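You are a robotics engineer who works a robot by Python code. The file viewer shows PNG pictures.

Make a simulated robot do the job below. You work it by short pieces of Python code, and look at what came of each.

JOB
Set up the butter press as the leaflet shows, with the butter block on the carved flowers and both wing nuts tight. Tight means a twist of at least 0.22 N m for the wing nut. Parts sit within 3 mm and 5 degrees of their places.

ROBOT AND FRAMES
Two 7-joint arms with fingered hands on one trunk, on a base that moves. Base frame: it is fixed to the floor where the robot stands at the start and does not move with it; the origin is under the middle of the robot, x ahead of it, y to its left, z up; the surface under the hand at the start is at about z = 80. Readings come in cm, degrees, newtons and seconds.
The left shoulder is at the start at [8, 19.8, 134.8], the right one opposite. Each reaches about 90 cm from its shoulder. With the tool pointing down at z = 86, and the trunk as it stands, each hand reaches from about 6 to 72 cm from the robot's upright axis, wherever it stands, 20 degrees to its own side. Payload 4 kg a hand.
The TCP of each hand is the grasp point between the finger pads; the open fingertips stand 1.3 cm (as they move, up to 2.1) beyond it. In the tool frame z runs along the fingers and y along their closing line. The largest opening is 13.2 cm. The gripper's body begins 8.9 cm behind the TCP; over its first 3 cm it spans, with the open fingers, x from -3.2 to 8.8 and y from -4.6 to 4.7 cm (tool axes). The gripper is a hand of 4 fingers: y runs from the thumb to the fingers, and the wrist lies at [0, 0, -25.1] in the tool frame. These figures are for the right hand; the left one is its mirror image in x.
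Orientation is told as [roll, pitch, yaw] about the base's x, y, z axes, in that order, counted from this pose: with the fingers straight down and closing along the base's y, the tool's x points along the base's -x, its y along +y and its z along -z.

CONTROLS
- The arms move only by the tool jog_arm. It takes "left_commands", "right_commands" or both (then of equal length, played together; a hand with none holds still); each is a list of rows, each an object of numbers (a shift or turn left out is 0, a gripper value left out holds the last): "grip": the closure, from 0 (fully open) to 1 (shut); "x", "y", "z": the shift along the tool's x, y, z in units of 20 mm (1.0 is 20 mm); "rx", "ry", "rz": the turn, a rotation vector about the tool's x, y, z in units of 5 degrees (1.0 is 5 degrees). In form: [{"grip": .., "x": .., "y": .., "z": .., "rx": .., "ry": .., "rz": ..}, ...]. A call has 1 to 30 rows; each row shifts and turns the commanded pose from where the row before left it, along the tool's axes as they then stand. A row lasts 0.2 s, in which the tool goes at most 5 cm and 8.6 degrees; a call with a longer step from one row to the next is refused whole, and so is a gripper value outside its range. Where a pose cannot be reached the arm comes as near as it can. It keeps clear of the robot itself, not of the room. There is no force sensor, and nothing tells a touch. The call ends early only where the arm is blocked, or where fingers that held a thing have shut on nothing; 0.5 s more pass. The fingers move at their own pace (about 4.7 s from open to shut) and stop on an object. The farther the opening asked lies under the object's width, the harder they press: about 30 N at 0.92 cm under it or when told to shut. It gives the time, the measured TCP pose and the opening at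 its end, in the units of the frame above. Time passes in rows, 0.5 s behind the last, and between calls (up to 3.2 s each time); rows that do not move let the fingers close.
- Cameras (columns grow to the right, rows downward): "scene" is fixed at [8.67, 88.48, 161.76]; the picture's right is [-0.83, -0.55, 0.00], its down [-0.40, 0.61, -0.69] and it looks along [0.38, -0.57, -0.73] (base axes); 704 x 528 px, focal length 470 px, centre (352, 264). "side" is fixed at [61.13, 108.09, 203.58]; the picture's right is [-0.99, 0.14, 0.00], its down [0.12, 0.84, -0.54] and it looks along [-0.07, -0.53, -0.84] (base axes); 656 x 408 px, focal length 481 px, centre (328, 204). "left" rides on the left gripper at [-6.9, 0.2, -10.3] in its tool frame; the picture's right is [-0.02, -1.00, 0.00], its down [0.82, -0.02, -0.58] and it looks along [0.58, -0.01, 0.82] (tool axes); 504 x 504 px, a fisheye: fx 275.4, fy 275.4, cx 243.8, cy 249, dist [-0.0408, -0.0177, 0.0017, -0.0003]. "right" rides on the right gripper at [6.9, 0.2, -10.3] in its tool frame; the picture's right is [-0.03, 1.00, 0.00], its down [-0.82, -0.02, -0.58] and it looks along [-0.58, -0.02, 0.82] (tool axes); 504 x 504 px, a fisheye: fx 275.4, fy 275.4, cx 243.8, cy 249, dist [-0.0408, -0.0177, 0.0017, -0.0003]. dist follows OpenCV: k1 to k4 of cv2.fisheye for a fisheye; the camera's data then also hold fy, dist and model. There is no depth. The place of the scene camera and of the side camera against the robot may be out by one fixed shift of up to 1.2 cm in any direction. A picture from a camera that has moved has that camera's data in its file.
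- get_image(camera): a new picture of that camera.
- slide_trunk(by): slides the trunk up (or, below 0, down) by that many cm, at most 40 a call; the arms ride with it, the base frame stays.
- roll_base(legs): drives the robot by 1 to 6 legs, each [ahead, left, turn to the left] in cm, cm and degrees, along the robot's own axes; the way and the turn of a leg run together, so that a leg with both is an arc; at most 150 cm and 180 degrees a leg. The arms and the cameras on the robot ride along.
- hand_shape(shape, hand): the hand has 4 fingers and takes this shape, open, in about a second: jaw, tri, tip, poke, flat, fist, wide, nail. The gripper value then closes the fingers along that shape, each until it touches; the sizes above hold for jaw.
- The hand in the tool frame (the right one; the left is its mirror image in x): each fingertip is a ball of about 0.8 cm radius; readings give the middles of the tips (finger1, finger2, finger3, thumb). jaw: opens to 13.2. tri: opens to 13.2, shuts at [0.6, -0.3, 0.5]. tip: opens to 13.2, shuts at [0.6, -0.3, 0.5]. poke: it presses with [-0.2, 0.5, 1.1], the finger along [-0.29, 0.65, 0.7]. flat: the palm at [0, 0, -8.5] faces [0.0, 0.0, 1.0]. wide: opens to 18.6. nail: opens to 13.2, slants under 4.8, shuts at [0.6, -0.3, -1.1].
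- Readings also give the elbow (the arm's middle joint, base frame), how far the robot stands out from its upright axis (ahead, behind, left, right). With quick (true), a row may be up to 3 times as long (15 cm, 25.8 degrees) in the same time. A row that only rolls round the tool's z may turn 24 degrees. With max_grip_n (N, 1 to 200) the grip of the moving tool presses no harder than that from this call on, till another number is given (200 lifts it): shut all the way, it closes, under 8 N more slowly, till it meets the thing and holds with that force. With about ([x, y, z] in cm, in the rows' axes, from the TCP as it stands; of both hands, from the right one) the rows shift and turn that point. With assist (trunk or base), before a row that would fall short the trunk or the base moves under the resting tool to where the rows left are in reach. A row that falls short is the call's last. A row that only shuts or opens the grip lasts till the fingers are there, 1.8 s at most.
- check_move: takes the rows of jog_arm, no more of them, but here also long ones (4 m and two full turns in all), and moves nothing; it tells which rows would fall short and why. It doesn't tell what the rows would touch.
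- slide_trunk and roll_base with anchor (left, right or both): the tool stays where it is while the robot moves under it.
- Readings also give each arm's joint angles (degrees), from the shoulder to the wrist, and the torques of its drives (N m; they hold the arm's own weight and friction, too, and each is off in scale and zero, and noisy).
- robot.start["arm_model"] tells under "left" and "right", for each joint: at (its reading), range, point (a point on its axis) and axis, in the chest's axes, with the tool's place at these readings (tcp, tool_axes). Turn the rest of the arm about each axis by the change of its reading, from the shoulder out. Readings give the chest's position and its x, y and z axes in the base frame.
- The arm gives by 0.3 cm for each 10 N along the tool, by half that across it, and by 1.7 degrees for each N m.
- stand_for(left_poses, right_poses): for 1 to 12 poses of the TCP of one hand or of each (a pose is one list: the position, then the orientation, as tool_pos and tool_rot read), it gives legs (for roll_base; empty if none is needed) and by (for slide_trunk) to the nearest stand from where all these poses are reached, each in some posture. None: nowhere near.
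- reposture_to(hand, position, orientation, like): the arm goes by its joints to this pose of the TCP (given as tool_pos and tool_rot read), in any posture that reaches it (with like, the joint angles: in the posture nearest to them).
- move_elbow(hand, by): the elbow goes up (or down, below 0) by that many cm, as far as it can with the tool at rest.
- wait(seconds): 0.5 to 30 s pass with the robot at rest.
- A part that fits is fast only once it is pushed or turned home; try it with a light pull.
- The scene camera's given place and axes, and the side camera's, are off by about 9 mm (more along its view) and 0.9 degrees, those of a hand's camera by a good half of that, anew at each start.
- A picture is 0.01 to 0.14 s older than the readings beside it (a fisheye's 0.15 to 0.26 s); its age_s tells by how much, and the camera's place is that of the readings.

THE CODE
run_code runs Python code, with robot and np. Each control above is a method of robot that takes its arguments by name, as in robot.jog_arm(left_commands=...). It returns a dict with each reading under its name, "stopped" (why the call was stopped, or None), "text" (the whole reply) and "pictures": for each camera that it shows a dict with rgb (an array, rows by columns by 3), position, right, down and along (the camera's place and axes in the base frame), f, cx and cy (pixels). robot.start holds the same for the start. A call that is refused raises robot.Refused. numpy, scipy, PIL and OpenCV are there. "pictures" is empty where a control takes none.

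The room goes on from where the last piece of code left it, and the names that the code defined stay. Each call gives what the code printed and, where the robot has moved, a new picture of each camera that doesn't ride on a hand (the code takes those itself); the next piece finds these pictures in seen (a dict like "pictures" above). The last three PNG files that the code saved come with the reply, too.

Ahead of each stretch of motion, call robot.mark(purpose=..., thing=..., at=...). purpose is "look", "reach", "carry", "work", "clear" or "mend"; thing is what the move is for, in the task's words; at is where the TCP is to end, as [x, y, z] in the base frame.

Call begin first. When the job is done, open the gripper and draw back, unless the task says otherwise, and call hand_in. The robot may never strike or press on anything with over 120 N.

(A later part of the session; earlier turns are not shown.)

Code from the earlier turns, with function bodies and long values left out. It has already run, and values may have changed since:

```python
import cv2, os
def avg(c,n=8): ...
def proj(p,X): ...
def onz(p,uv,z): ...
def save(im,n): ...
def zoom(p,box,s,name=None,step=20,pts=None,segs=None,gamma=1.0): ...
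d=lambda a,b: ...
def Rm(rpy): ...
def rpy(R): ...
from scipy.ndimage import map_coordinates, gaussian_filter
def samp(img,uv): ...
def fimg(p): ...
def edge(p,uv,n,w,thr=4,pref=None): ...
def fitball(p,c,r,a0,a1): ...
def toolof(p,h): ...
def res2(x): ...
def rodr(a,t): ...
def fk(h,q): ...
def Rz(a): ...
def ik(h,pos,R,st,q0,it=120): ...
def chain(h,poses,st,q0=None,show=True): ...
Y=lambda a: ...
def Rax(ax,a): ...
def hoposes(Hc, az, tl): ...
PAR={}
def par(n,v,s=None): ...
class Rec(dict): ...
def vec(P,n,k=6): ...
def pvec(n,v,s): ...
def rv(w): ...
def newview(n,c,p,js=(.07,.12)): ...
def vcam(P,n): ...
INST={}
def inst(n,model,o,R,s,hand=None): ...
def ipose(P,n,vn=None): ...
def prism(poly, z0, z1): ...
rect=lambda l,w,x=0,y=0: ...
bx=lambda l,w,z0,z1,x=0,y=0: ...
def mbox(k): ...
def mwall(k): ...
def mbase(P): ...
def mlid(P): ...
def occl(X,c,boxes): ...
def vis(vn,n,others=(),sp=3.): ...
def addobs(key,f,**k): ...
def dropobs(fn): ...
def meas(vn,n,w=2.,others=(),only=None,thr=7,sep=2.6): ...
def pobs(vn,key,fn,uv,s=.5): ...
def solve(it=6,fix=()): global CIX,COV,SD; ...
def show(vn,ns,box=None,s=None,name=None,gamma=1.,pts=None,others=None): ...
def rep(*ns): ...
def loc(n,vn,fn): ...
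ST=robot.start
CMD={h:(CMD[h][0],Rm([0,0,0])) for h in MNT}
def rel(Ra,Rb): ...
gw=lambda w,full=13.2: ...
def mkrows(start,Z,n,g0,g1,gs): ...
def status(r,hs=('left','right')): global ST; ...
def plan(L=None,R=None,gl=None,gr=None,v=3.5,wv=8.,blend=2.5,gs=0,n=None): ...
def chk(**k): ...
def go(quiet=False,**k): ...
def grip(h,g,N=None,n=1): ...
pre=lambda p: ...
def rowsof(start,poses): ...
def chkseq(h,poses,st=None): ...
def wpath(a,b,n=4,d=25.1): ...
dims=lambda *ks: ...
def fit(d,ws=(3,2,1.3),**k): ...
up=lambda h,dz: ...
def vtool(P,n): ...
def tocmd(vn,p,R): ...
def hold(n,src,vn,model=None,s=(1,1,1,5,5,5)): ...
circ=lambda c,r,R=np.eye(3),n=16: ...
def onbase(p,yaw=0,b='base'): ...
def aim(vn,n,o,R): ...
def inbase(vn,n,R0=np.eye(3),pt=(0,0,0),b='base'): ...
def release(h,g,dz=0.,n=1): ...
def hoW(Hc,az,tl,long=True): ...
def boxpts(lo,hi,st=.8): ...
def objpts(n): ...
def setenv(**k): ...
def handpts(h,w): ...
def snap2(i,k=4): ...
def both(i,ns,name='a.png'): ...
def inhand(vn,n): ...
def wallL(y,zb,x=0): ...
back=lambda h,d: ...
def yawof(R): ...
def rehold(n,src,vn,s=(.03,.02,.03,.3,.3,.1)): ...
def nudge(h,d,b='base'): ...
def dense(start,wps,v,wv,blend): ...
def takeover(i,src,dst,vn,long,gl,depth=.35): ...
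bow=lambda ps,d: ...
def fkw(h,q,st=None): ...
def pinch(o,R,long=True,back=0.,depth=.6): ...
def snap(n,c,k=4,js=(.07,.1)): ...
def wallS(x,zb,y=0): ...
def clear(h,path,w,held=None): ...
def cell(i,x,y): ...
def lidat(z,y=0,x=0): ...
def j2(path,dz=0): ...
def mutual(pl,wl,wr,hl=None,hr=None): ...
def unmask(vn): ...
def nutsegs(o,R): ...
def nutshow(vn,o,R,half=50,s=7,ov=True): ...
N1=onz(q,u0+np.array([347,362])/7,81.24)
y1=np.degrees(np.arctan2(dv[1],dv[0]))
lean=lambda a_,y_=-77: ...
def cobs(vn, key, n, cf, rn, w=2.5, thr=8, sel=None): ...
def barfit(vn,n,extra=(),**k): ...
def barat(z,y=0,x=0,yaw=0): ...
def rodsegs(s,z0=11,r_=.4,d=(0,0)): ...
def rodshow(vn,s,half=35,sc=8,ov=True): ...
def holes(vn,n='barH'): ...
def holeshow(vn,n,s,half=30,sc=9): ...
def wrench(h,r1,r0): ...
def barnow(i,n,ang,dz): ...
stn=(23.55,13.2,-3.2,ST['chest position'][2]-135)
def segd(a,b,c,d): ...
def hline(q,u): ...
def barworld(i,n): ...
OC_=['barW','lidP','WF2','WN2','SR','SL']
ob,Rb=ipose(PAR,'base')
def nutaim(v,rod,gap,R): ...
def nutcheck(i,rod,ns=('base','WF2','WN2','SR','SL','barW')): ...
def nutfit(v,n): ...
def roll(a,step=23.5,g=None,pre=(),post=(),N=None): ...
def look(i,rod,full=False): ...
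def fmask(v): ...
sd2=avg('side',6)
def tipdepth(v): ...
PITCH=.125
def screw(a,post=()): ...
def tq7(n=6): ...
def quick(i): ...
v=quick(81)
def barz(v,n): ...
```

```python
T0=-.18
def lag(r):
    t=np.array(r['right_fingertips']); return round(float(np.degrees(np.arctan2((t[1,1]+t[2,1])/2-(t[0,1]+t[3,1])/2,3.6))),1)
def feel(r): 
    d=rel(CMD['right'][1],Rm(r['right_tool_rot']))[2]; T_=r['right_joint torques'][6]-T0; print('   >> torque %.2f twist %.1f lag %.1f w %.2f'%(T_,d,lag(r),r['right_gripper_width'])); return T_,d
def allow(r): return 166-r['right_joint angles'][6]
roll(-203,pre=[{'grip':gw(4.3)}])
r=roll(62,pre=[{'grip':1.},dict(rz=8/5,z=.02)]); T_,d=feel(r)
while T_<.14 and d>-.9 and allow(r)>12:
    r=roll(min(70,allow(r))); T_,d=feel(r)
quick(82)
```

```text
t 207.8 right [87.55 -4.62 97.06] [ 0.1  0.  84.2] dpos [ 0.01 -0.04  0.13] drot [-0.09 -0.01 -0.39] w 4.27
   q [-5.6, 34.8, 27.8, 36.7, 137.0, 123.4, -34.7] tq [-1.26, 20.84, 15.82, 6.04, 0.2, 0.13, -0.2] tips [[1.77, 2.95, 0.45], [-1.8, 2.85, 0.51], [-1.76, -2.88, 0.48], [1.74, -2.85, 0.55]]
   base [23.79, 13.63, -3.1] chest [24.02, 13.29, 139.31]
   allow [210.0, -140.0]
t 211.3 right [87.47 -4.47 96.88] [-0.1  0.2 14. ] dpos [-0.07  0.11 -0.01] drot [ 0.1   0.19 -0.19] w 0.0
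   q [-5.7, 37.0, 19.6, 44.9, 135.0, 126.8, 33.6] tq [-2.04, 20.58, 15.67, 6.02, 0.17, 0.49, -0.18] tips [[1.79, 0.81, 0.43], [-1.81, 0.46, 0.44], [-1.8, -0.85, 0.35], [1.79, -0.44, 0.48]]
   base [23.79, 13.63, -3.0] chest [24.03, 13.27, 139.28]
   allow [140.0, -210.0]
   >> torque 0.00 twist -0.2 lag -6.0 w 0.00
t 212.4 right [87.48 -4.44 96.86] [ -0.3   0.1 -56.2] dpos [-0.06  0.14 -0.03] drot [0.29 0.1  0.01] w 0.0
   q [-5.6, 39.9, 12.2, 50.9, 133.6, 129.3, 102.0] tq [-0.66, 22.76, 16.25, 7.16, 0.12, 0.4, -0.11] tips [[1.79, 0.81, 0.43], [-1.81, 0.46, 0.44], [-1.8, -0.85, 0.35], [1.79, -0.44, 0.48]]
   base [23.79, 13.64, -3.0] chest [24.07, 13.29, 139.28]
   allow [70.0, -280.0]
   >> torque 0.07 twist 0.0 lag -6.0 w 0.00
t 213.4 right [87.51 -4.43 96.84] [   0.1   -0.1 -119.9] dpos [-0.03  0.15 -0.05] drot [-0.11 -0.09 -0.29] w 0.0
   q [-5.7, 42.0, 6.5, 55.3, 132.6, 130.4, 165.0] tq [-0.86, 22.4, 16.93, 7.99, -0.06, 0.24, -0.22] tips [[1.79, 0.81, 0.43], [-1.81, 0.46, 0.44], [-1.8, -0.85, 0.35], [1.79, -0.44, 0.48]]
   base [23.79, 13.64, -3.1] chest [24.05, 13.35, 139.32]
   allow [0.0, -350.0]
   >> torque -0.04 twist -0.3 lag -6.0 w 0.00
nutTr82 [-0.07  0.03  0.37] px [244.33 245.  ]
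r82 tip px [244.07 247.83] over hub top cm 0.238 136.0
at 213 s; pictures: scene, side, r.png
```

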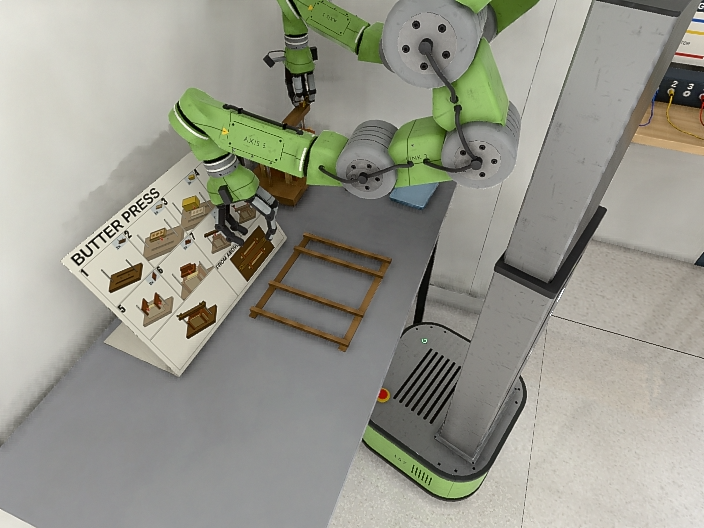

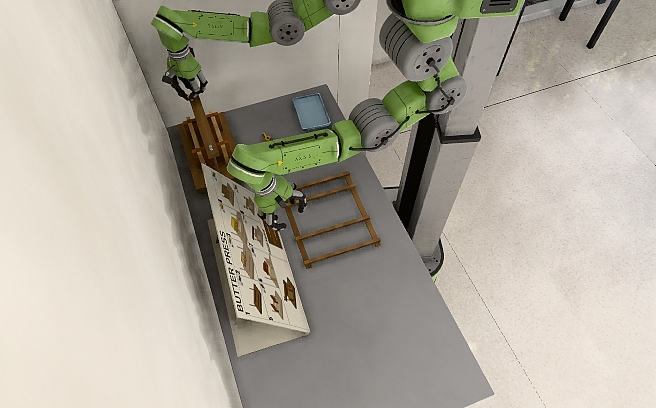

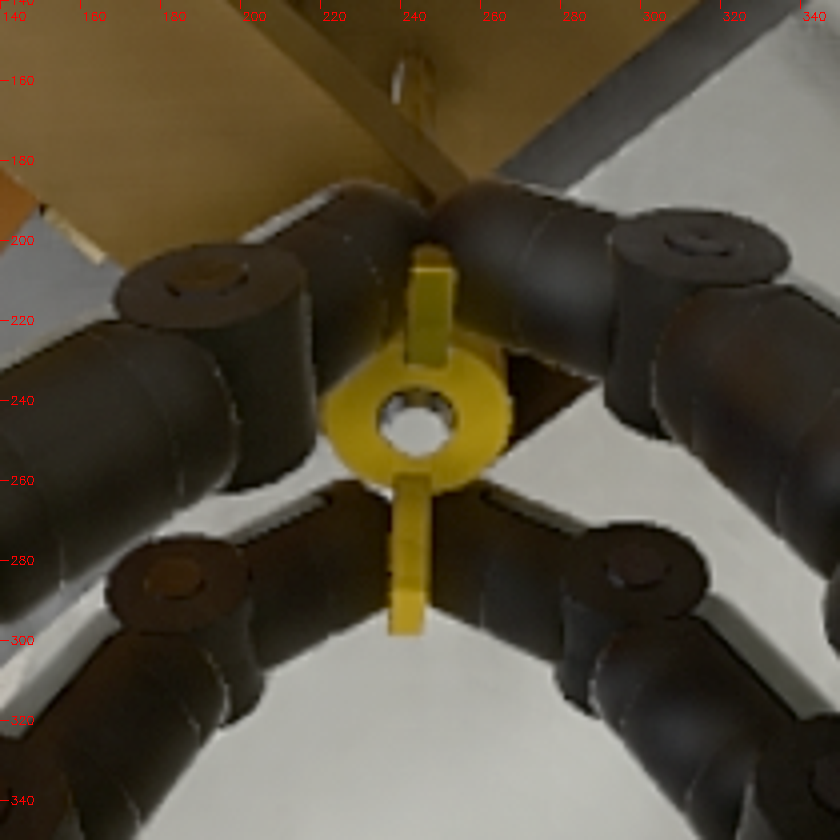

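```python
sdA=avg('side',10)
roll(-186,pre=[{'grip':gw(4.3)}])
r=roll(38,pre=[{'grip':1.},dict(rz=8/5,z=.015)]); T_,d=feel(r); l0=lag(r)
while T_<.14 and d>-.9 and allow(r)>12 and lag(r)<l0+2:
    r=roll(min(47,allow(r))); T_,d=feel(r)
quick(83); sdB=avg('side',10)
save(np.hstack([zoom(x_,(185,85,235,175),9,gamma=.7) for x_ in(sd2,sdA,sdB)]),'s.png')
```

```text
t 216.9 right [87.55 -4.57 96.83] [ 0.3  0.1 66.2] dpos [ 0.01  0.01 -0.06] drot [-0.29  0.09 -0.39] w 4.36
   q [-5.6, 35.8, 24.3, 40.0, 136.2, 124.8, -17.6] tq [-1.11, 22.5, 16.29, 6.56, 0.28, 0.11, -0.17] tips [[1.81, 2.9, 0.5], [-1.84, 2.91, 0.47], [-1.8, -3.0, 0.46], [1.96, -2.86, 0.52]]
   base [23.79, 13.63, -3.1] chest [23.97, 13.39, 139.06]
   allow [190.0, -160.0]
t 220.1 right [87.69 -4.53 96.78] [ 0.2  0.  20.2] dpos [ 0.15  0.05 -0.08] drot [-0.2  -0.01 -0.39] w 0.09
   q [-5.5, 37.5, 18.9, 45.0, 135.3, 126.5, 27.3] tq [-0.73, 26.19, 18.86, 8.58, -0.11, -0.01, -0.29] tips [[1.76, 0.97, 0.44], [-1.85, 0.49, 0.43], [-1.77, -0.9, 0.44], [1.95, -0.42, 0.42]]
   base [23.78, 13.64, -3.1] chest [24.01, 13.39, 139.05]
   allow [140.0, -210.0]
   >> torque -0.11 twist -0.4 lag -7.6 w 0.09
t 221.0 right [87.65 -4.52 96.77] [ -0.3  -0.1 -27.2] dpos [ 0.11  0.06 -0.09] drot [ 0.29 -0.11  0.01] w 0.09
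   q [-5.8, 39.1, 14.1, 49.5, 133.7, 128.4, 73.7] tq [-2.32, 26.65, 20.23, 10.48, 0.49, 0.06, -0.12] tips [[1.79, 0.93, 0.48], [-1.85, 0.49, 0.43], [-1.77, -0.9, 0.44], [1.95, -0.42, 0.42]]
   base [23.79, 13.63, -3.1] chest [24.07, 13.21, 139.27]
   allow [100.0, -250.0]
   >> torque 0.06 twist 0.0 lag -7.3 w 0.09
t 221.8 right [87.64 -4.5  96.75] [ -0.3   0.1 -74.2] dpos [ 0.1   0.08 -0.11] drot [0.29 0.1  0.01] w 0.09
   q [-5.6, 41.3, 9.3, 52.4, 133.2, 129.6, 119.8] tq [-0.2, 27.53, 19.47, 9.38, -0.06, -0.33, -0.14] tips [[1.79, 0.93, 0.48], [-1.85, 0.49, 0.43], [-1.77, -0.9, 0.44], [1.95, -0.42, 0.42]]
   base [23.79, 13.64, -3.0] chest [23.95, 13.38, 139.26]
   allow [50.0, -300.0]
   >> torque 0.04 twist 0.0 lag -7.3 w 0.09
t 222.6 right [87.55 -4.6  96.77] [  -0.3   -0.1 -120.2] dpos [ 0.01 -0.02 -0.09] drot [ 0.29 -0.09 -0.19] w 0.09
   q [-5.6, 42.8, 5.5, 55.2, 132.8, 130.4, 165.3] tq [-0.98, 28.6, 19.46, 10.09, -0.04, -0.45, -0.09] tips [[1.79, 0.93, 0.48], [-1.85, 0.49, 0.43], [-1.77, -0.9, 0.44], [1.95, -0.42, 0.42]]
   base [23.79, 13.64, -3.1] chest [23.95, 13.38, 139.25]
   allow [0.0, -350.0]
   >> torque 0.09 twist -0.2 lag -7.3 w 0.09
nutTr83 [-0.12  0.05  0.48] px [244.85 244.66]
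r83 tip px [244.47 248.07] over hub top cm 0.286 142.0
at 223 s; pictures: scene, side, r.png, s.png
```

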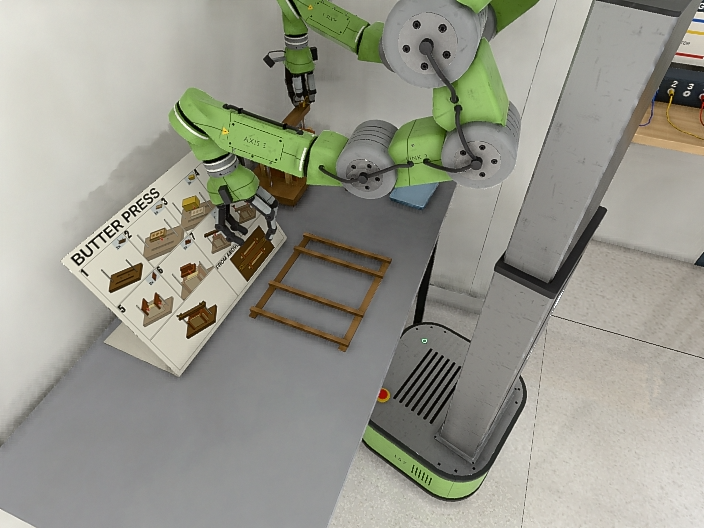

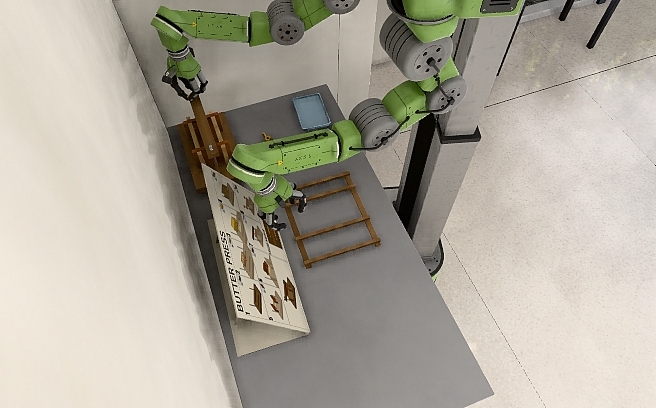

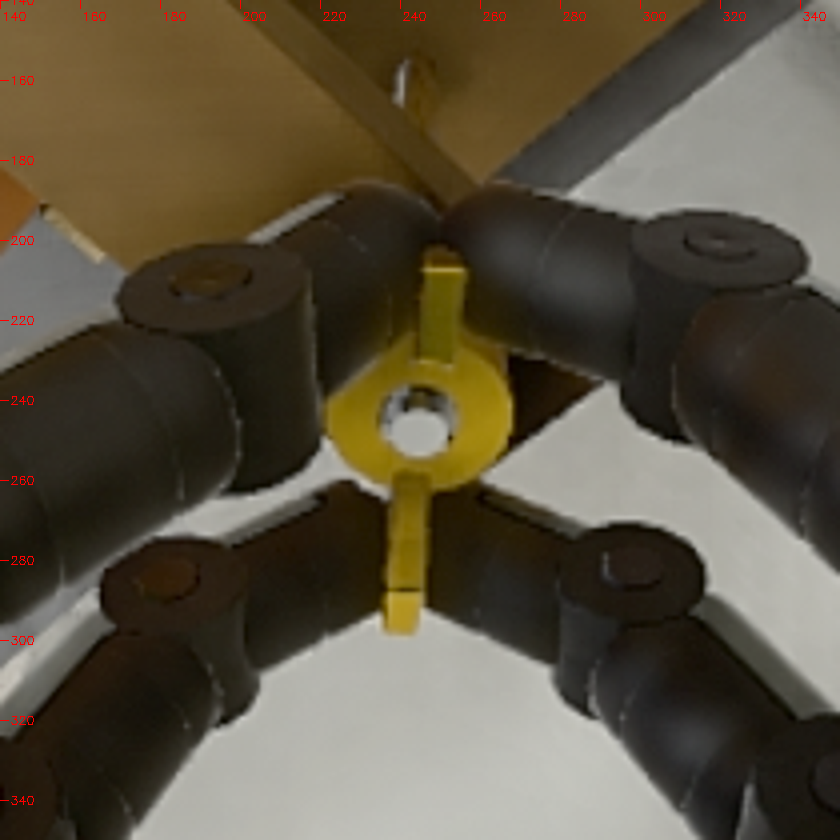

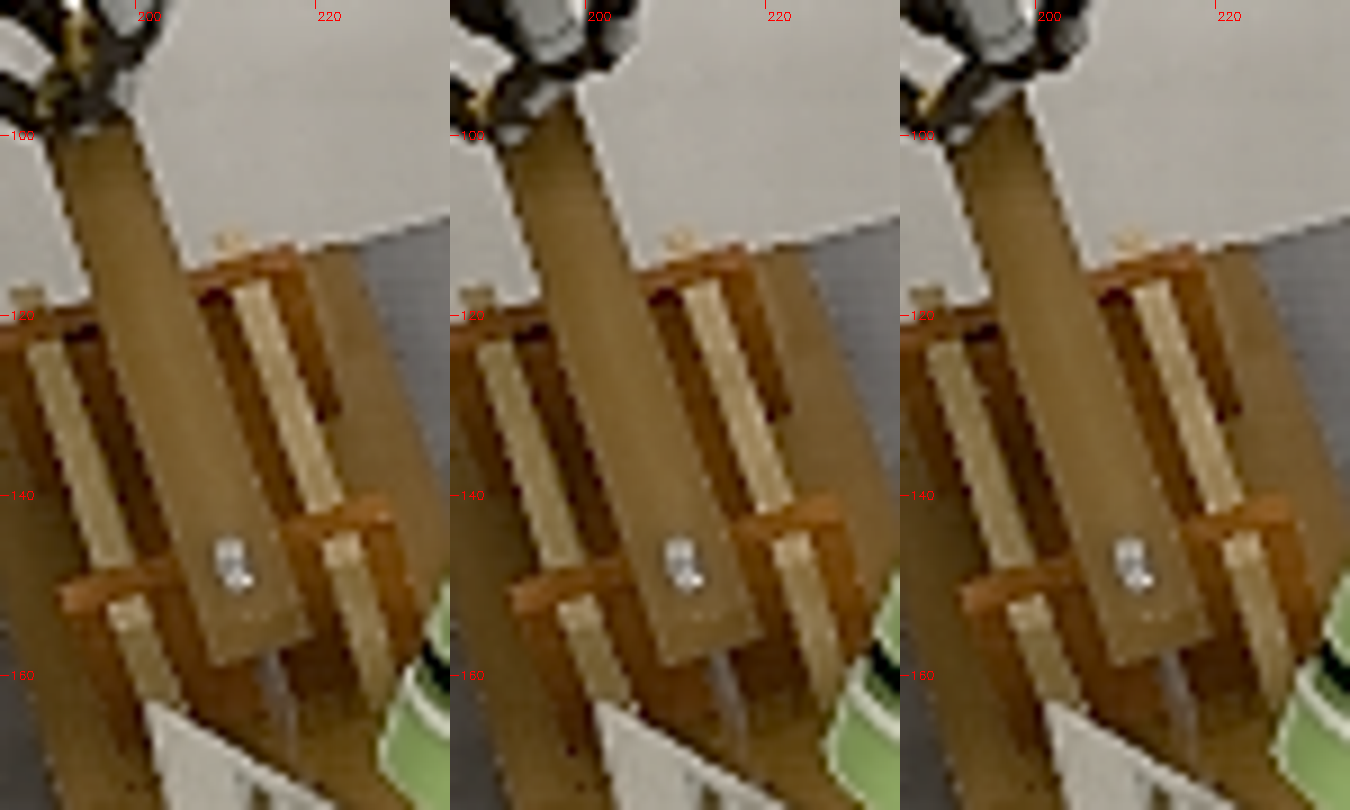

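```python
def shift(a,b,box):
    x0,y0,x1,y1=box; A=gaussian_filter(a['rgb'].astype(float),(.6,.6,0)); B=gaussian_filter(b['rgb'].astype(float),(.6,.6,0)); M=(A+B)/2
    gy,gx=np.gradient(M,axis=(0,1)); s=(slice(y0,y1),slice(x0,x1)); J=np.c_[gx[s].ravel(),gy[s].ravel(),M[s].ravel()]
    return np.round(-np.linalg.lstsq(J,(B-A)[s].ravel(),rcond=None)[0][:2],3)
np.set_printoptions(precision=3)
for nm,box in(('bar end',(209,155,219,160)),('bar near',(188,102,206,112)),('base corner',(219,110,230,122)),('base corner2',(175,120,183,132))): print(nm,shift(sd2,sdA,box),shift(sd2,sdB,box))
np.set_printoptions(precision=2)
q=vcam(PAR,'d17'); print(proj(q,onbase([12.8,0,10.5])[0])-proj(q,onbase([12.8,0,11.5])[0]))
dd=lambda a,b:cv2.resize(np.clip(128+5*(b['rgb'].astype(float)-a['rgb'])[85:190,170:250],0,255).astype(np.uint8),None,fx=8,fy=8,interpolation=cv2.INTER_NEAREST)
save(np.hstack([dd(sd2,sdA),dd(sd2,sdB)]),'s.png')
```

```text
bar end [-0.149  0.049] [-0.076 -0.021]
bar near [0.005 0.   ] [-0.008  0.017]
base corner [-0.011  0.014] [0.014 0.   ]
base corner2 [-0.046  0.025] [-0.043  0.032]
[0.7  2.15]
at 223 s; pictures: s.png
```

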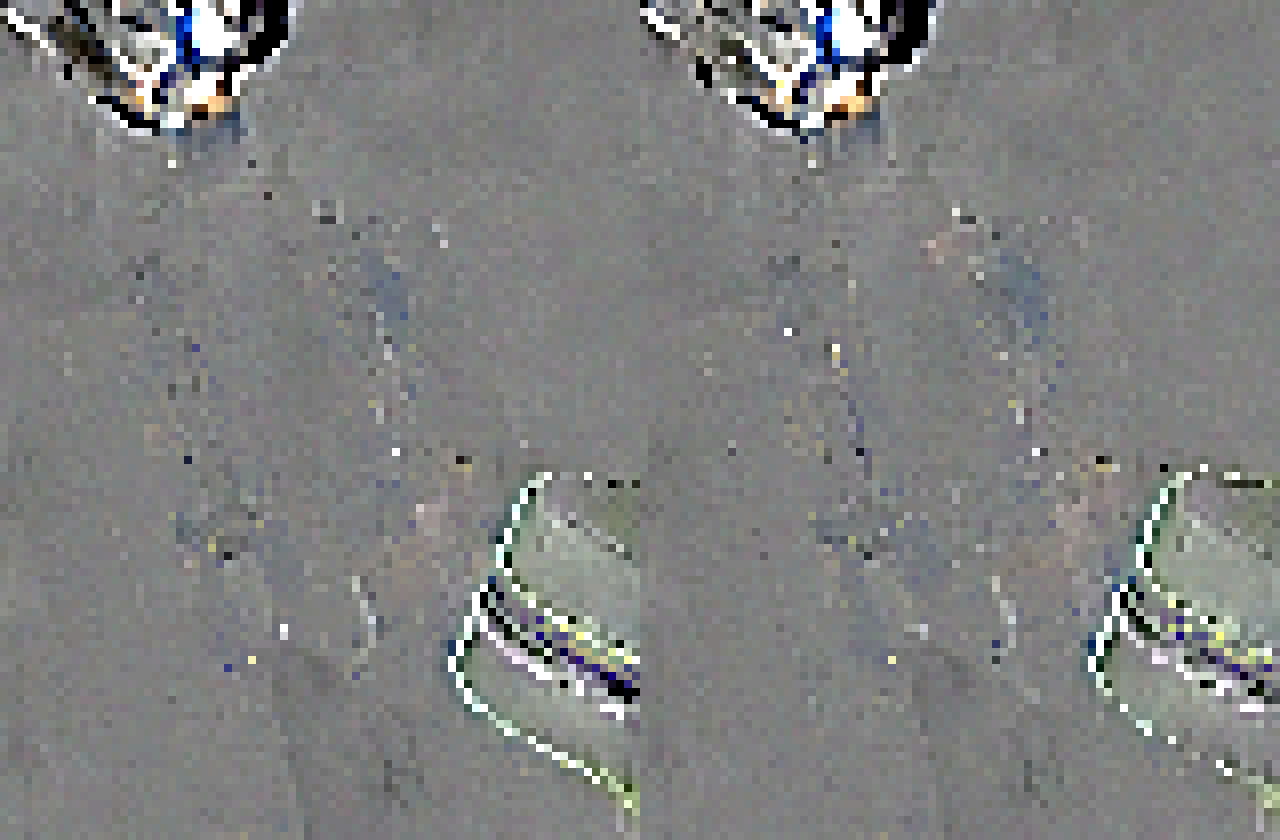

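```python
def tipped(): 
    s=shift(sdB,avg('side',6),(209,155,219,160)); print('   bar end shift',s); return s[1]<-.14
roll(-172,pre=[{'grip':gw(4.3)},dict(rz=-8/5,z=-.08)])
r=roll(15,pre=[{'grip':1.},dict(rz=8/5,z=.11)]); T_,d=feel(r); l0=lag(r)
while T_<.15 and d>-.9 and allow(r)>12 and lag(r)<l0+2 and not tipped():
    r=roll(min(40,allow(r))); T_,d=feel(r)
quick(84)
```

```text
t 226.7 right [87.59 -4.5  96.96] [-0.2 -0.1 60.2] dpos [ 0.05  0.08 -0.06] drot [ 0.21 -0.11 -0.59] w 4.38
   q [-5.6, 35.5, 23.6, 41.9, 135.8, 125.6, -11.9] tq [-2.3, 21.52, 16.3, 7.32, 0.21, 0.08, -0.2] tips [[1.85, 2.85, 0.48], [-1.78, 2.87, 0.41], [-1.81, -2.87, 0.49], [1.84, -2.9, 0.51]]
   base [23.79, 13.63, -3.1] chest [23.92, 13.39, 139.26]
   allow [180.0, -170.0]
t 229.8 right [87.53 -4.43 96.91] [ 0.  -0.1 36.5] dpos [-0.01  0.15  0.11] drot [ 0.   -0.11  0.11] w 0.23
   q [-5.6, 36.9, 20.3, 44.0, 135.6, 126.1, 11.3] tq [-1.22, 22.08, 14.49, 6.39, 0.02, -0.12, -0.19] tips [[1.77, 0.78, 0.44], [-1.83, 0.38, 0.41], [-1.76, -0.93, 0.4], [1.93, -0.56, 0.27]]
   base [23.79, 13.64, -3.1] chest [23.87, 13.34, 139.3]
   allow [160.0, -190.0]
   >> torque -0.01 twist 0.1 lag -6.1 w 0.23
   bar end shift [0.09 0.03]
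t 230.5 right [87.54 -4.41 96.9 ] [-0.1 -0.2 -3.2] dpos [-0.    0.17  0.1 ] drot [ 0.09 -0.21 -0.19] w 0.23
   q [-5.6, 38.1, 16.2, 48.0, 134.5, 127.6, 50.0] tq [0.47, 20.98, 15.26, 6.32, -0.43, 0.08, -0.17] tips [[1.77, 0.78, 0.44], [-1.83, 0.38, 0.41], [-1.76, -0.93, 0.4], [1.93, -0.56, 0.27]]
   base [23.79, 13.64, -3.0] chest [23.89, 13.44, 139.26]
   allow [120.0, -230.0]
   >> torque 0.01 twist -0.2 lag -6.1 w 0.23
   bar end shift [-0.16  0.07]
t 231.3 right [87.57 -4.41 96.89] [ -0.1  -0.2 -43.1] dpos [0.03 0.17 0.09] drot [ 0.09 -0.2  -0.29] w 0.23
   q [-5.7, 39.8, 12.3, 51.0, 133.5, 129.0, 89.0] tq [-0.19, 21.47, 15.18, 5.79, -0.61, 0.12, -0.22] tips [[1.77, 0.78, 0.44], [-1.83, 0.38, 0.41], [-1.76, -0.93, 0.4], [1.93, -0.56, 0.27]]
   base [23.79, 13.64, -3.1] chest [24.03, 13.24, 139.26]
   allow [80.0, -270.0]
   >> torque -0.04 twist -0.3 lag -6.1 w 0.23
   bar end shift [-0.15  0.07]
t 232.2 right [87.64 -4.52 96.91] [  0.1  -0.2 -83.3] dpos [0.1  0.06 0.11] drot [-0.11 -0.2  -0.09] w 0.23
   q [-5.6, 41.2, 8.6, 53.8, 133.1, 129.7, 128.8] tq [-0.04, 21.79, 15.44, 6.48, -0.32, -0.02, -0.16] tips [[1.77, 0.78, 0.44], [-1.83, 0.38, 0.41], [-1.76, -0.93, 0.4], [1.93, -0.56, 0.27]]
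   base [23.79, 13.63, -3.1] chest [24.02, 13.22, 139.27]
   allow [40.0, -310.0]
   >> torque 0.02 twist -0.1 lag -6.1 w 0.23
   bar end shift [-0.15  0.07]
t 233.1 right [87.65 -4.55 96.9 ] [  -0.2   -0.3 -120.2] dpos [0.11 0.03 0.1 ] drot [ 0.19 -0.29 -0.39] w 0.23
   q [-5.7, 42.9, 5.4, 55.2, 132.5, 130.4, 165.4] tq [0.23, 21.76, 15.21, 6.2, -0.29, 0.14, -0.23] tips [[1.77, 0.78, 0.44], [-1.83, 0.38, 0.41], [-1.76, -0.93, 0.4], [1.94, -0.53, 0.39]]
   base [23.79, 13.63, -3.1] chest [24.02, 13.23, 139.27]
   allow [0.0, -350.0]
   >> torque -0.05 twist -0.4 lag -6.3 w 0.23
nutTr84 [-0.07 -0.02  0.56] px [243.17 242.68]
r84 tip px [243.05 246.93] over hub top cm 0.357 133.0
at 233 s; pictures: scene, side, r.png
```

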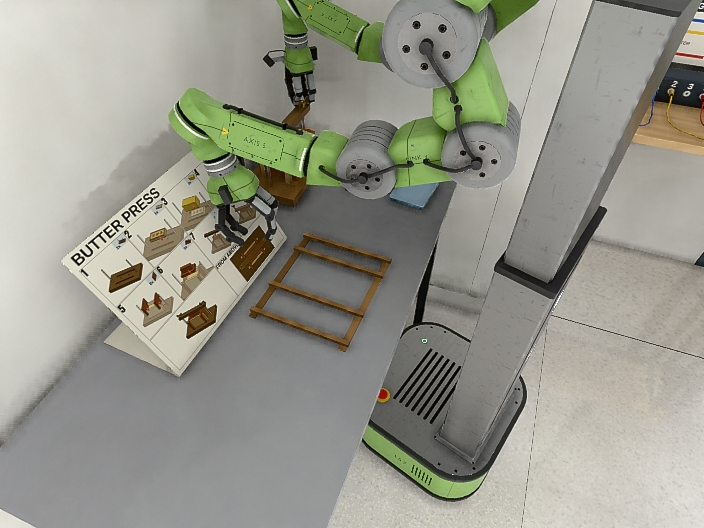

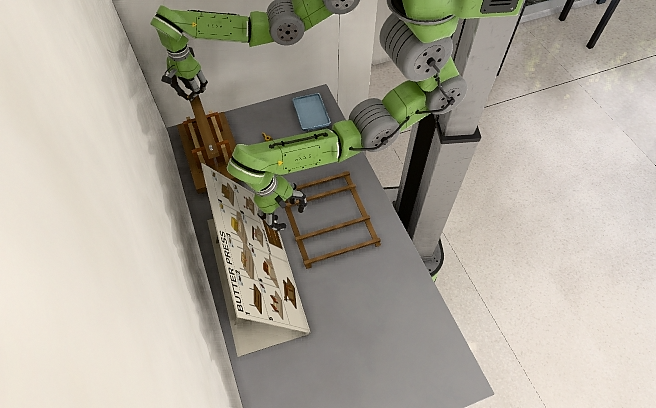

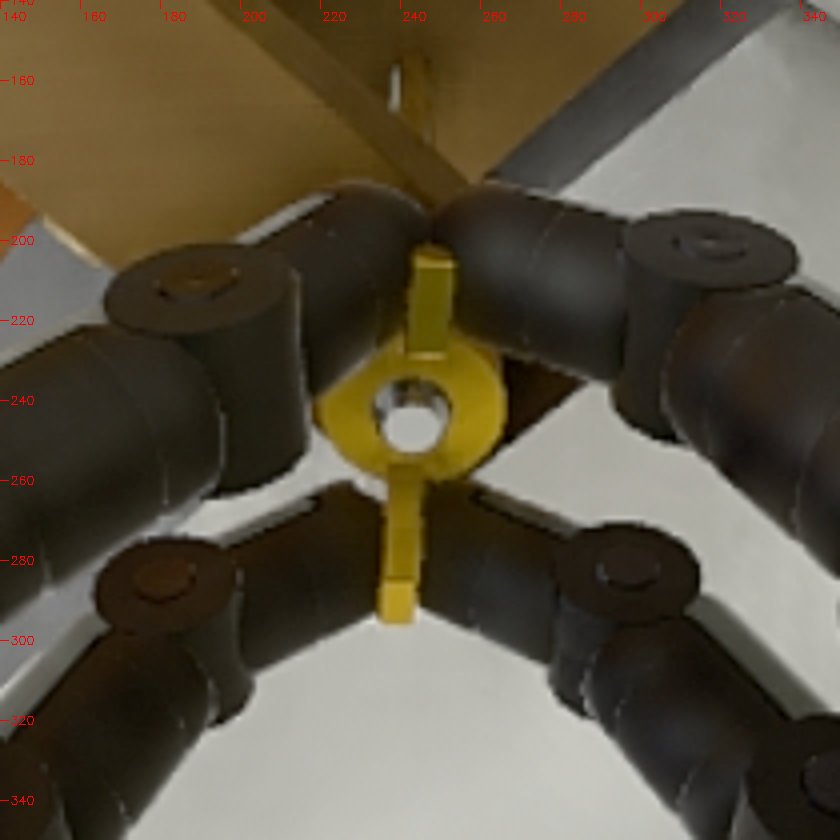

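```python
ob,Rb=ipose(PAR,'base'); q=vcam(PAR,'l69')
for z in(12.0,12.1,12.2,12.3,13.6,13.7,13.8): print(z,proj(q,onbase([11.05,0,z])[0]),end=' ')
print()
q=vcam(PAR,'r79'); t,Q=vtool(PAR,'r79')
for zt in(.68,):
    for h in(0,1.,1.1,1.2,1.3,1.4): print(h,proj(q,t+Q@[-.07+1.02,-.17,zt+h]),proj(q,t+Q@[-.07,-.17+1.02,zt+h]),proj(q,t+Q@[-.07-1.02,-.17,zt+h]))
save(np.hstack([zoom(vcam(PAR,'l69'),(225,372,257,412),18,gamma=.8,step=5),zoom(q,(205,200,275,272),10,gamma=.7,step=5)]),'h.png')
save(barz('r84','bar84'),'r.png')
```

```text
12.0 [240.48 384.63] 12.1 [240.49 385.69] 12.2 [240.49 386.76] 12.3 [240.49 387.83] 13.6 [240.52 402.07] 13.7 [240.52 403.19] 13.8 [240.52 404.31] 
0 [238.8  220.91] [263.   240.65] [240.64 259.83]
1.0 [239.12 210.22] [261.71 229.04] [240.8  247.53]
1.1 [239.15 209.24] [261.59 227.97] [240.82 246.38]
1.2 [239.18 208.27] [261.48 226.9 ] [240.83 245.25]
1.3 [239.21 207.31] [261.36 225.86] [240.85 244.13]
1.4 [239.24 206.37] [261.24 224.82] [240.86 243.02]
[(('r84', 'base'), 121, 0.15), (('r84', 'WF2'), 149, 0.14), (('r84', 'WN2'), 14, 0.25), (('r84', 'SR'), 62, 0.22), (('r84', 'SL'), 27, 0.12)]
[-0.02  0.08 -0.08 -0.02 -0.09  0.27]
bar84 in base [-11.03   0.05  10.48] rot [ 0.62 -0.01 -0.04]
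bar84 in base [11.04  0.03 10.48] rot [ 0.62 -0.01 -0.04]
tcp in base [-11.    -0.05  13.98]
at 233 s; pictures: h.png, r.png
```

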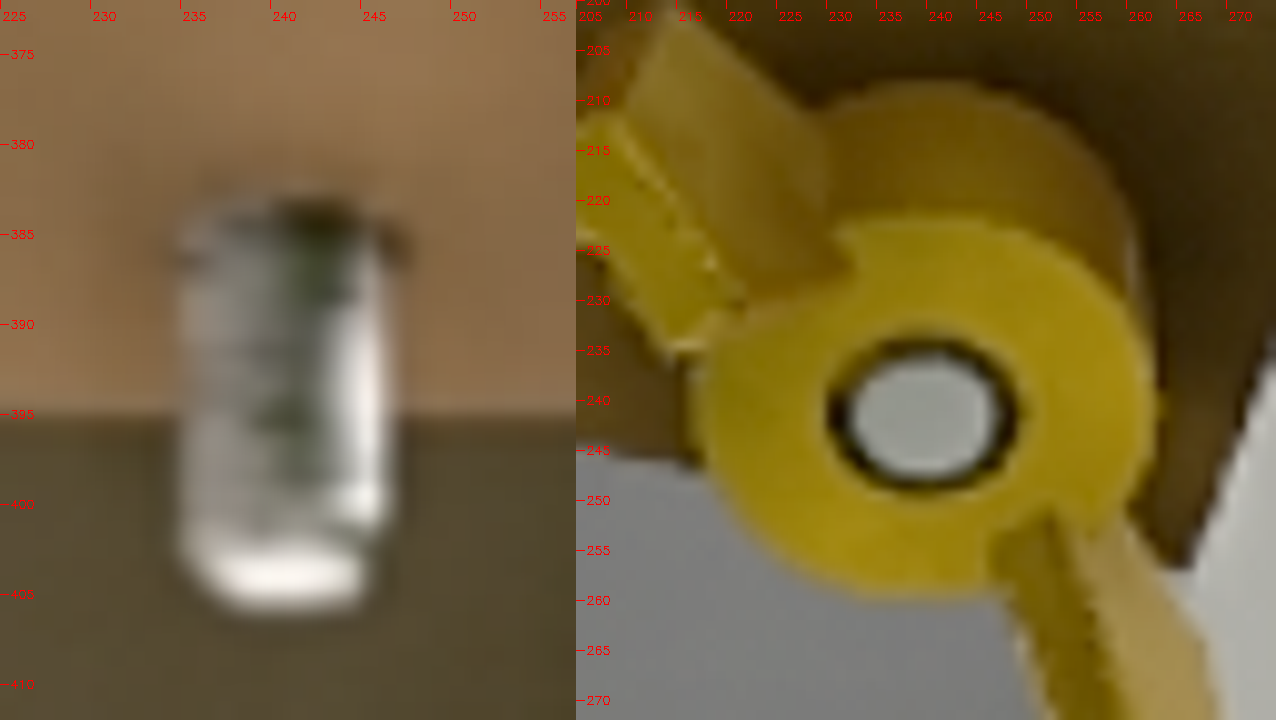

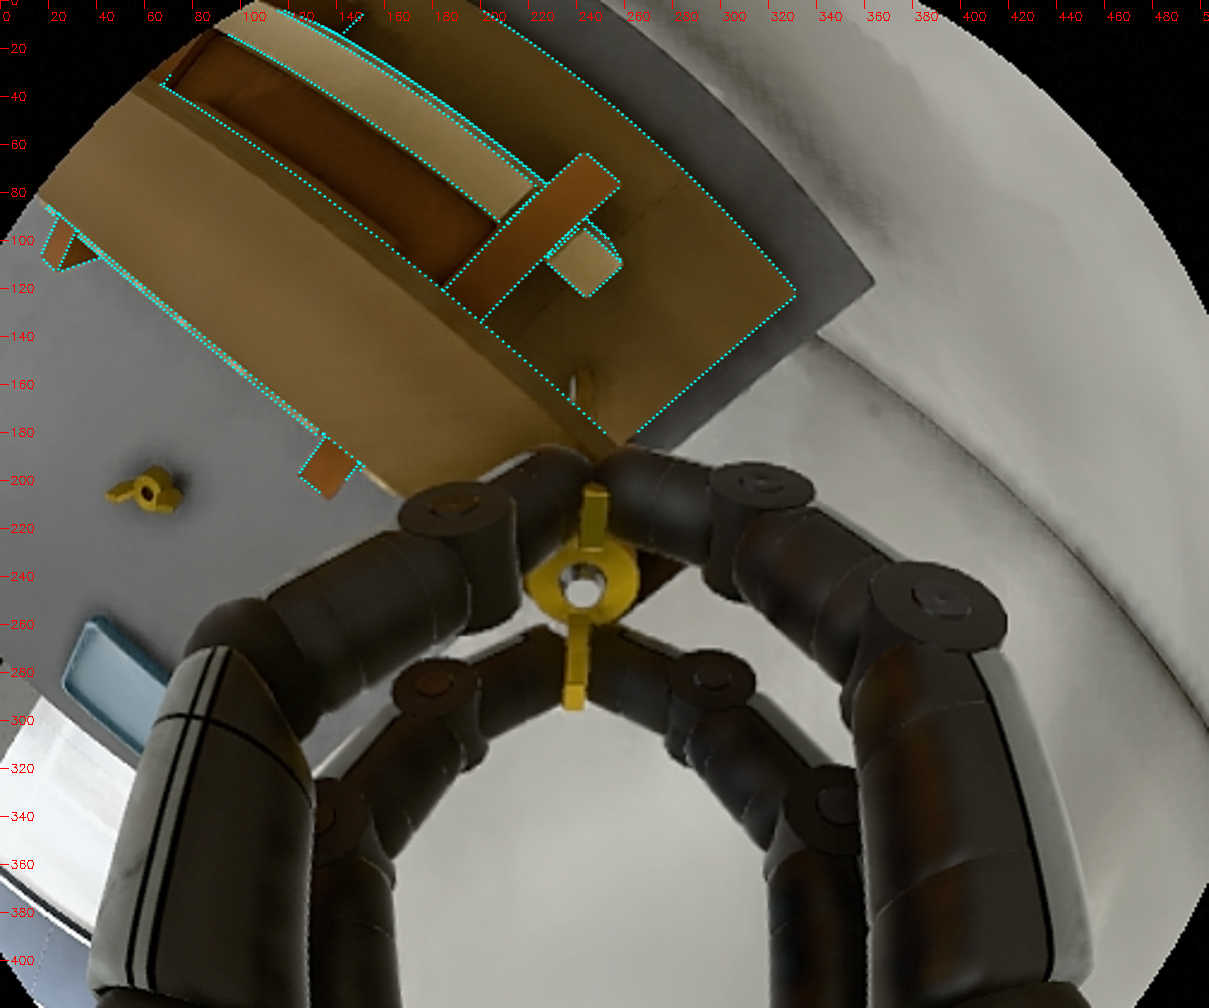

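```python
roll(-332,pre=[{'grip':gw(4.3)},dict(rz=-8/5,z=-.05)])
r=roll(85,pre=[{'grip':1.},dict(rz=8/5,z=.11)]); T_,d=feel(r); l0=lag(r)
while T_<.15 and d>-.9 and allow(r)>12 and lag(r)<l0+2 and not tipped():
    r=roll(min(46,allow(r))); T_,d=feel(r)
quick(85)
```

```text
t 238.0 right [87.59 -4.57 96.93] [   0.    -0.1 -140. ] dpos [0.05 0.01 0.03] drot [-0.   -0.09 -0.59] w 4.3
   q [-5.6, 32.5, 39.8, 22.1, 141.4, 115.8, -166.3] tq [-1.6, 22.0, 16.98, 6.81, 0.28, 0.14, -0.27] tips [[1.79, 2.92, 0.45], [-1.8, 2.87, 0.46], [-1.81, -2.81, 0.54], [1.86, -2.93, 0.48]]
   base [23.79, 13.63, -3.1] chest [23.98, 13.19, 139.27]
   allow [340.0, -10.0]
t 241.6 right [87.55 -4.5  96.7 ] [  0.1  -0.1 126.6] dpos [0.01 0.08 0.02] drot [-0.09 -0.1  -0.19] w 0.5
   q [-5.6, 34.5, 28.8, 35.1, 138.1, 121.9, -76.2] tq [0.38, 22.04, 17.71, 7.46, -0.64, -0.1, -0.2] tips [[1.74, 0.35, 0.3], [-1.77, 0.85, 0.41], [-1.8, -0.4, 0.38], [1.86, -0.91, 0.37]]
   base [23.79, 13.64, -3.1] chest [23.98, 13.21, 139.27]
   allow [250.0, -100.0]
   >> torque -0.02 twist -0.2 lag 8.0 w 0.50
   bar end shift [-0.17  0.06]
t 242.3 right [87.57 -4.5  96.68] [ 0.  -0.1 80.6] dpos [0.03 0.08 0.  ] drot [ 0.01 -0.11 -0.19] w 0.5
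   q [-5.5, 35.9, 23.6, 40.6, 136.6, 124.4, -31.8] tq [0.09, 22.09, 16.71, 6.71, -0.52, -0.05, -0.06] tips [[1.74, 0.35, 0.3], [-1.77, 0.85, 0.41], [-1.8, -0.4, 0.38], [1.86, -0.91, 0.37]]
   base [23.79, 13.64, -3.0] chest [24.03, 13.24, 139.27]
   allow [200.0, -150.0]
   >> torque 0.12 twist -0.2 lag 8.0 w 0.50
   bar end shift [0.02 0.06]
t 243.2 right [87.57 -4.52 96.66] [ 0.   0.1 34.5] dpos [ 0.03  0.06 -0.02] drot [ 0.    0.09 -0.09] w 0.5
   q [-5.6, 37.3, 18.6, 45.5, 135.2, 126.5, 13.2] tq [-1.94, 21.06, 15.01, 5.88, 0.04, 0.53, -0.13] tips [[1.74, 0.35, 0.3], [-1.77, 0.85, 0.41], [-1.8, -0.4, 0.38], [1.86, -0.91, 0.37]]
   base [23.79, 13.63, -3.1] chest [24.07, 13.19, 139.27]
   allow [160.0, -190.0]
   >> torque 0.05 twist -0.1 lag 8.0 w 0.50
   bar end shift [-0.3   0.07]
t 244.0 right [87.69 -4.36 96.71] [ -0.1   0.  -11.5] dpos [0.15 0.22 0.03] drot [ 0.09 -0.01 -0.09] w 0.5
   q [-5.7, 39.5, 13.6, 49.0, 134.3, 127.8, 58.2] tq [-2.55, 21.41, 16.48, 6.6, 0.85, 0.38, -0.16] tips [[1.74, 0.35, 0.3], [-1.77, 0.85, 0.41], [-1.8, -0.4, 0.38], [1.86, -0.91, 0.37]]
   base [23.78, 13.63, -3.1] chest [24.08, 13.18, 139.34]
   allow [110.0, -240.0]
   >> torque 0.02 twist -0.1 lag 8.0 w 0.50
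   bar end shift [-0.01  0.04]
t 245.0 right [87.68 -4.37 96.7 ] [ -0.1   0.  -57.5] dpos [0.14 0.21 0.02] drot [ 0.09 -0.   -0.09] w 0.5
   q [-5.7, 41.2, 9.3, 52.3, 133.6, 128.9, 103.6] tq [-2.9, 22.76, 15.66, 6.61, 0.75, 0.47, -0.22] tips [[1.74, 0.35, 0.3], [-1.77, 0.85, 0.41], [-1.8, -0.4, 0.38], [1.86, -0.91, 0.37]]
   base [23.79, 13.63, -3.1] chest [24.06, 13.18, 139.34]
   allow [70.0, -280.0]
   >> torque -0.04 twist -0.1 lag 8.0 w 0.50
   bar end shift [-0.03 -0.09]
t 245.9 right [87.66 -4.37 96.69] [  -0.1   -0.3 -103.5] dpos [0.12 0.21 0.01] drot [ 0.09 -0.29 -0.09] w 0.5
   q [-5.7, 42.6, 5.7, 55.0, 132.8, 129.8, 149.0] tq [-1.52, 25.13, 18.05, 7.92, 0.19, 0.02, -0.13] tips [[1.74, 0.35, 0.3], [-1.77, 0.85, 0.41], [-1.8, -0.4, 0.38], [1.86, -0.91, 0.37]]
   base [23.79, 13.64, -3.0] chest [24.07, 13.22, 139.33]
   allow [20.0, -330.0]
   >> torque 0.05 twist -0.1 lag 8.0 w 0.50
   bar end shift [-0.08 -0.22]
nutTr85 [-0.    0.01  0.39] px [243.86 243.54]
r85 tip px [243.38 248.68] over hub top cm 0.432 165.0
at 246 s; pictures: scene, side, r.png
```

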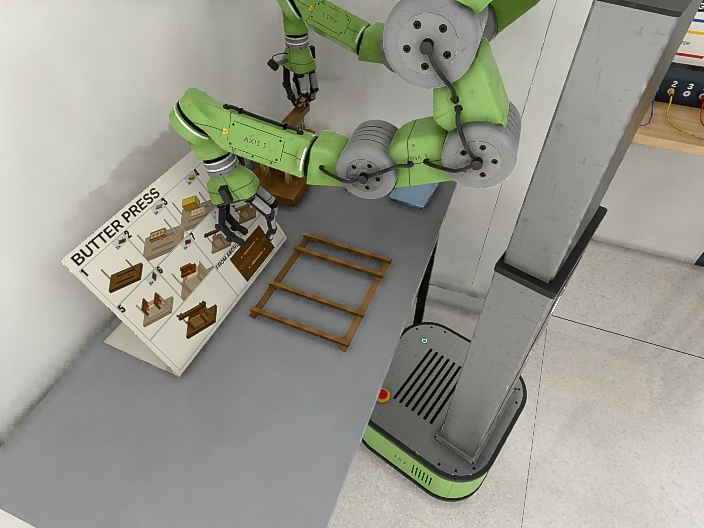

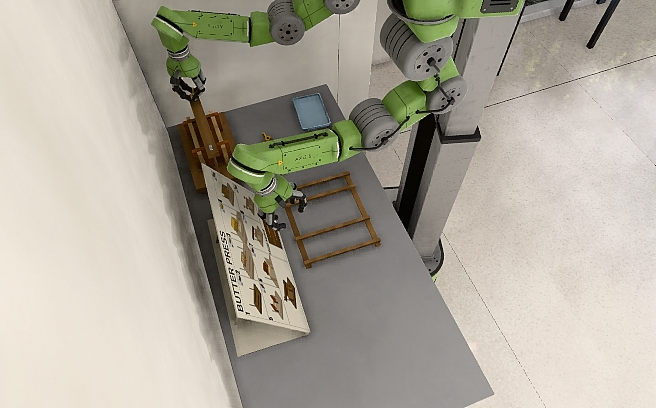

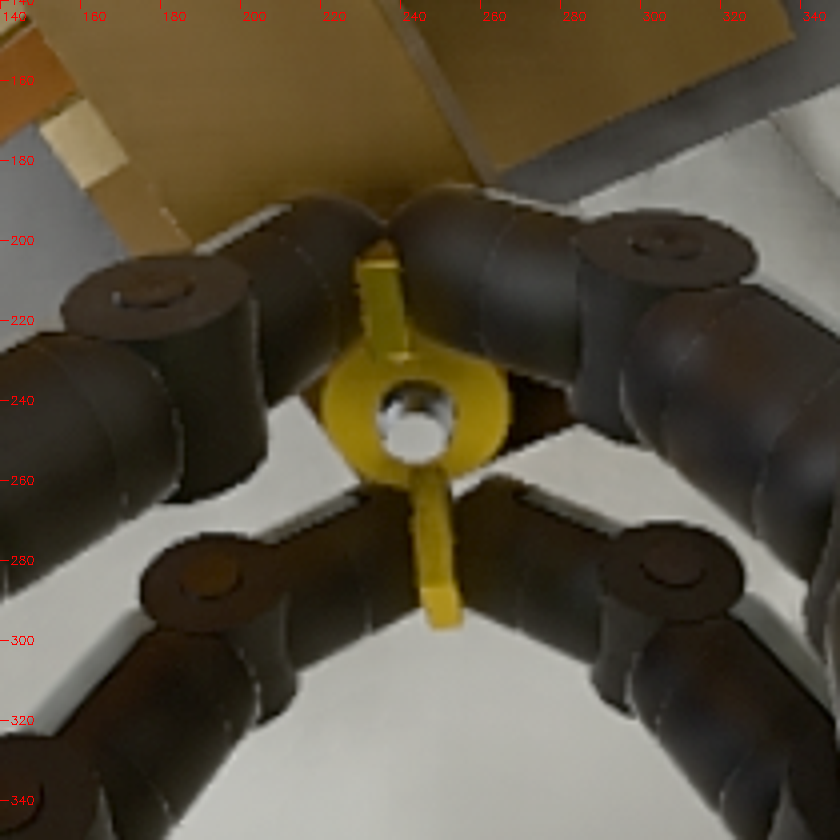

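```python
sdC=avg('side',10); save(np.hstack([dd(sdB,sdC),zoom(sdC,(170,85,250,190),8,gamma=.7)]),'s.png')
for nm,box in(('bar end',(209,155,219,160)),('bar near',(188,102,206,112)),('base corner',(219,110,230,122)),('base corner2',(175,120,183,132))): print(nm,shift(sdB,sdC,box))
print(N1,y1,onz(vcam(PAR,'r84'),np.array([61.3,205.3]),81.24),onz(vcam(PAR,'r70'),np.array([114.5,234.]),81.24))
p0,R0=CMD['right']; print(yawof(R0))
def nut1path(yaw):
    return [(p0+[0,0,3.4],R0,2),(p0+[-6,1,3.6],Y(-103.5+.25*(yaw+103.5))),(np.array([74,-1,96]),Y(-103.5+.5*(yaw+103.5))),(np.array([69,1.5,91]),Y(-103.5+.75*(yaw+103.5))),(np.array([N1[0],N1[1],85.5]),Y(yaw))]
for yaw in(134.25,-45.75):
    pl,n=plan(R=nut1path(yaw)); print(n); clear('right',pl['right'][1][2:],2.6)
    chain('right',[(str(i),p,R) for i,(p,R) in enumerate(pl['right'][1])][::4]+[('g',np.array([N1[0],N1[1],82.1]),Y(yaw))],stn,ST['right_joint angles']); chk(R=nut1path(yaw))
```

```text
bar end [-0.08 -0.21]
bar near [-0.06  1.09]
base corner [-0.02 -0.01]
base corner2 [-0. -0.]
[66.63  3.1  81.24] 134.25100194768535 [66.65  3.16 81.24] [66.73  3.41 81.24]
76.41397833038451
35
right 33 rows, clearance {'leaflet': (20.0, 33), 'rods': (2.4, 5), 'press': (5.6, 18), 'rack': (12.0, 33)}
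r 0        [ -6  43   6  55 132 131 148] err 0.0 j3 [ 42.  -6. 127.] j4 [ 57.  -6. 118.] wr [ 88.  -5. 122.]
r 4        [ -6  38  14  58 124 142 127] err 0.0 j3 [ 41.  -6. 126.] j4 [ 56.  -6. 118.] wr [ 86.  -4. 125.]
r 8        [ -7  27  26  61 119 150  91] err 0.0 j3 [ 38.  -6. 124.] j4 [ 54.  -6. 117.] wr [ 83.  -4. 125.]
r 12       [ -8  15  37  62 117 151  60] err 0.0 j3 [ 35.  -7. 123.] j4 [ 50.  -5. 115.] wr [ 79.  -3. 124.]
r 16       [-10   3  45  64 120 148  33] err 0.0 j3 [ 31.  -7. 122.] j4 [ 46.  -5. 114.] wr [ 76.  -2. 122.]
r 20       [-12  -6  49  66 124 142   9] err 0.0 j3 [ 29.  -7. 122.] j4 [ 43.  -5. 112.] wr [ 72.  -0. 120.]
r 24       [-15 -13  52  67 129 135 -15] err 0.0 j3 [ 27.  -8. 122.] j4 [ 40.  -5. 112.] wr [ 70.   1. 117.]
r 28       [-17 -16  52  66 134 128 -39] err 0.0 j3 [ 26.  -8. 123.] j4 [ 38.  -5. 111.] wr [ 68.   2. 114.]
r 32       [-18 -19  51  64 139 120 -64] err 0.0 j3 [ 25.  -8. 123.] j4 [ 37.  -5. 111.] wr [ 67.   3. 111.]
r g        [-19 -16  46  62 144 112 -65] err 0.0 j3 [ 26.  -8. 123.] j4 [ 37.  -5. 110.] wr [ 67.   3. 107.]
35 rows: every row is in reach
right fingertips at the last pose, as now bent (base frame): [[67.6, 1.5, 85.2], [64.7, 3.7, 85.1], [65.6, 4.6, 85.1], [68.5, 2.4, 85.1]]
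13
right 11 rows, clearance {'leaflet': (20.0, 11), 'rods': (2.3, 1), 'press': (5.4, 6), 'rack': (12.0, 11)}
r 0        [ -6  43   6  55 132 131 148] err 0.0 j3 [ 42.  -6. 127.] j4 [ 57.  -6. 118.] wr [ 88.  -5. 122.]
r 4        [ -7  26  22  67 115 154 120] err 0.0 j3 [ 38.  -6. 124.] j4 [ 53.  -5. 115.] wr [ 82.  -4. 125.]
r 8        [-13   1  28  84 118 151 104] err 0.0 j3 [ 31.  -7. 122.] j4 [ 42.  -5. 109.] wr [ 71.   0. 118.]
r 12       [-19  -3  17  89 132 131 104] err 0.0 j3 [ 30.  -7. 122.] j4 [ 37.  -5. 107.] wr [ 67.   3. 111.]
r g        [-19  -1  13  87 138 122 109] err 0.0 j3 [ 30.  -7. 122.] j4 [ 37.  -5. 106.] wr [ 67.   3. 107.]
13 rows: every row is in reach
right fingertips at the last pose, as now bent (base frame): [[65.6, 4.7, 85.2], [68.5, 2.5, 85.1], [67.6, 1.5, 85.1], [64.7, 3.8, 85.1]]
at 246 s; pictures: scene, side, s.png
```

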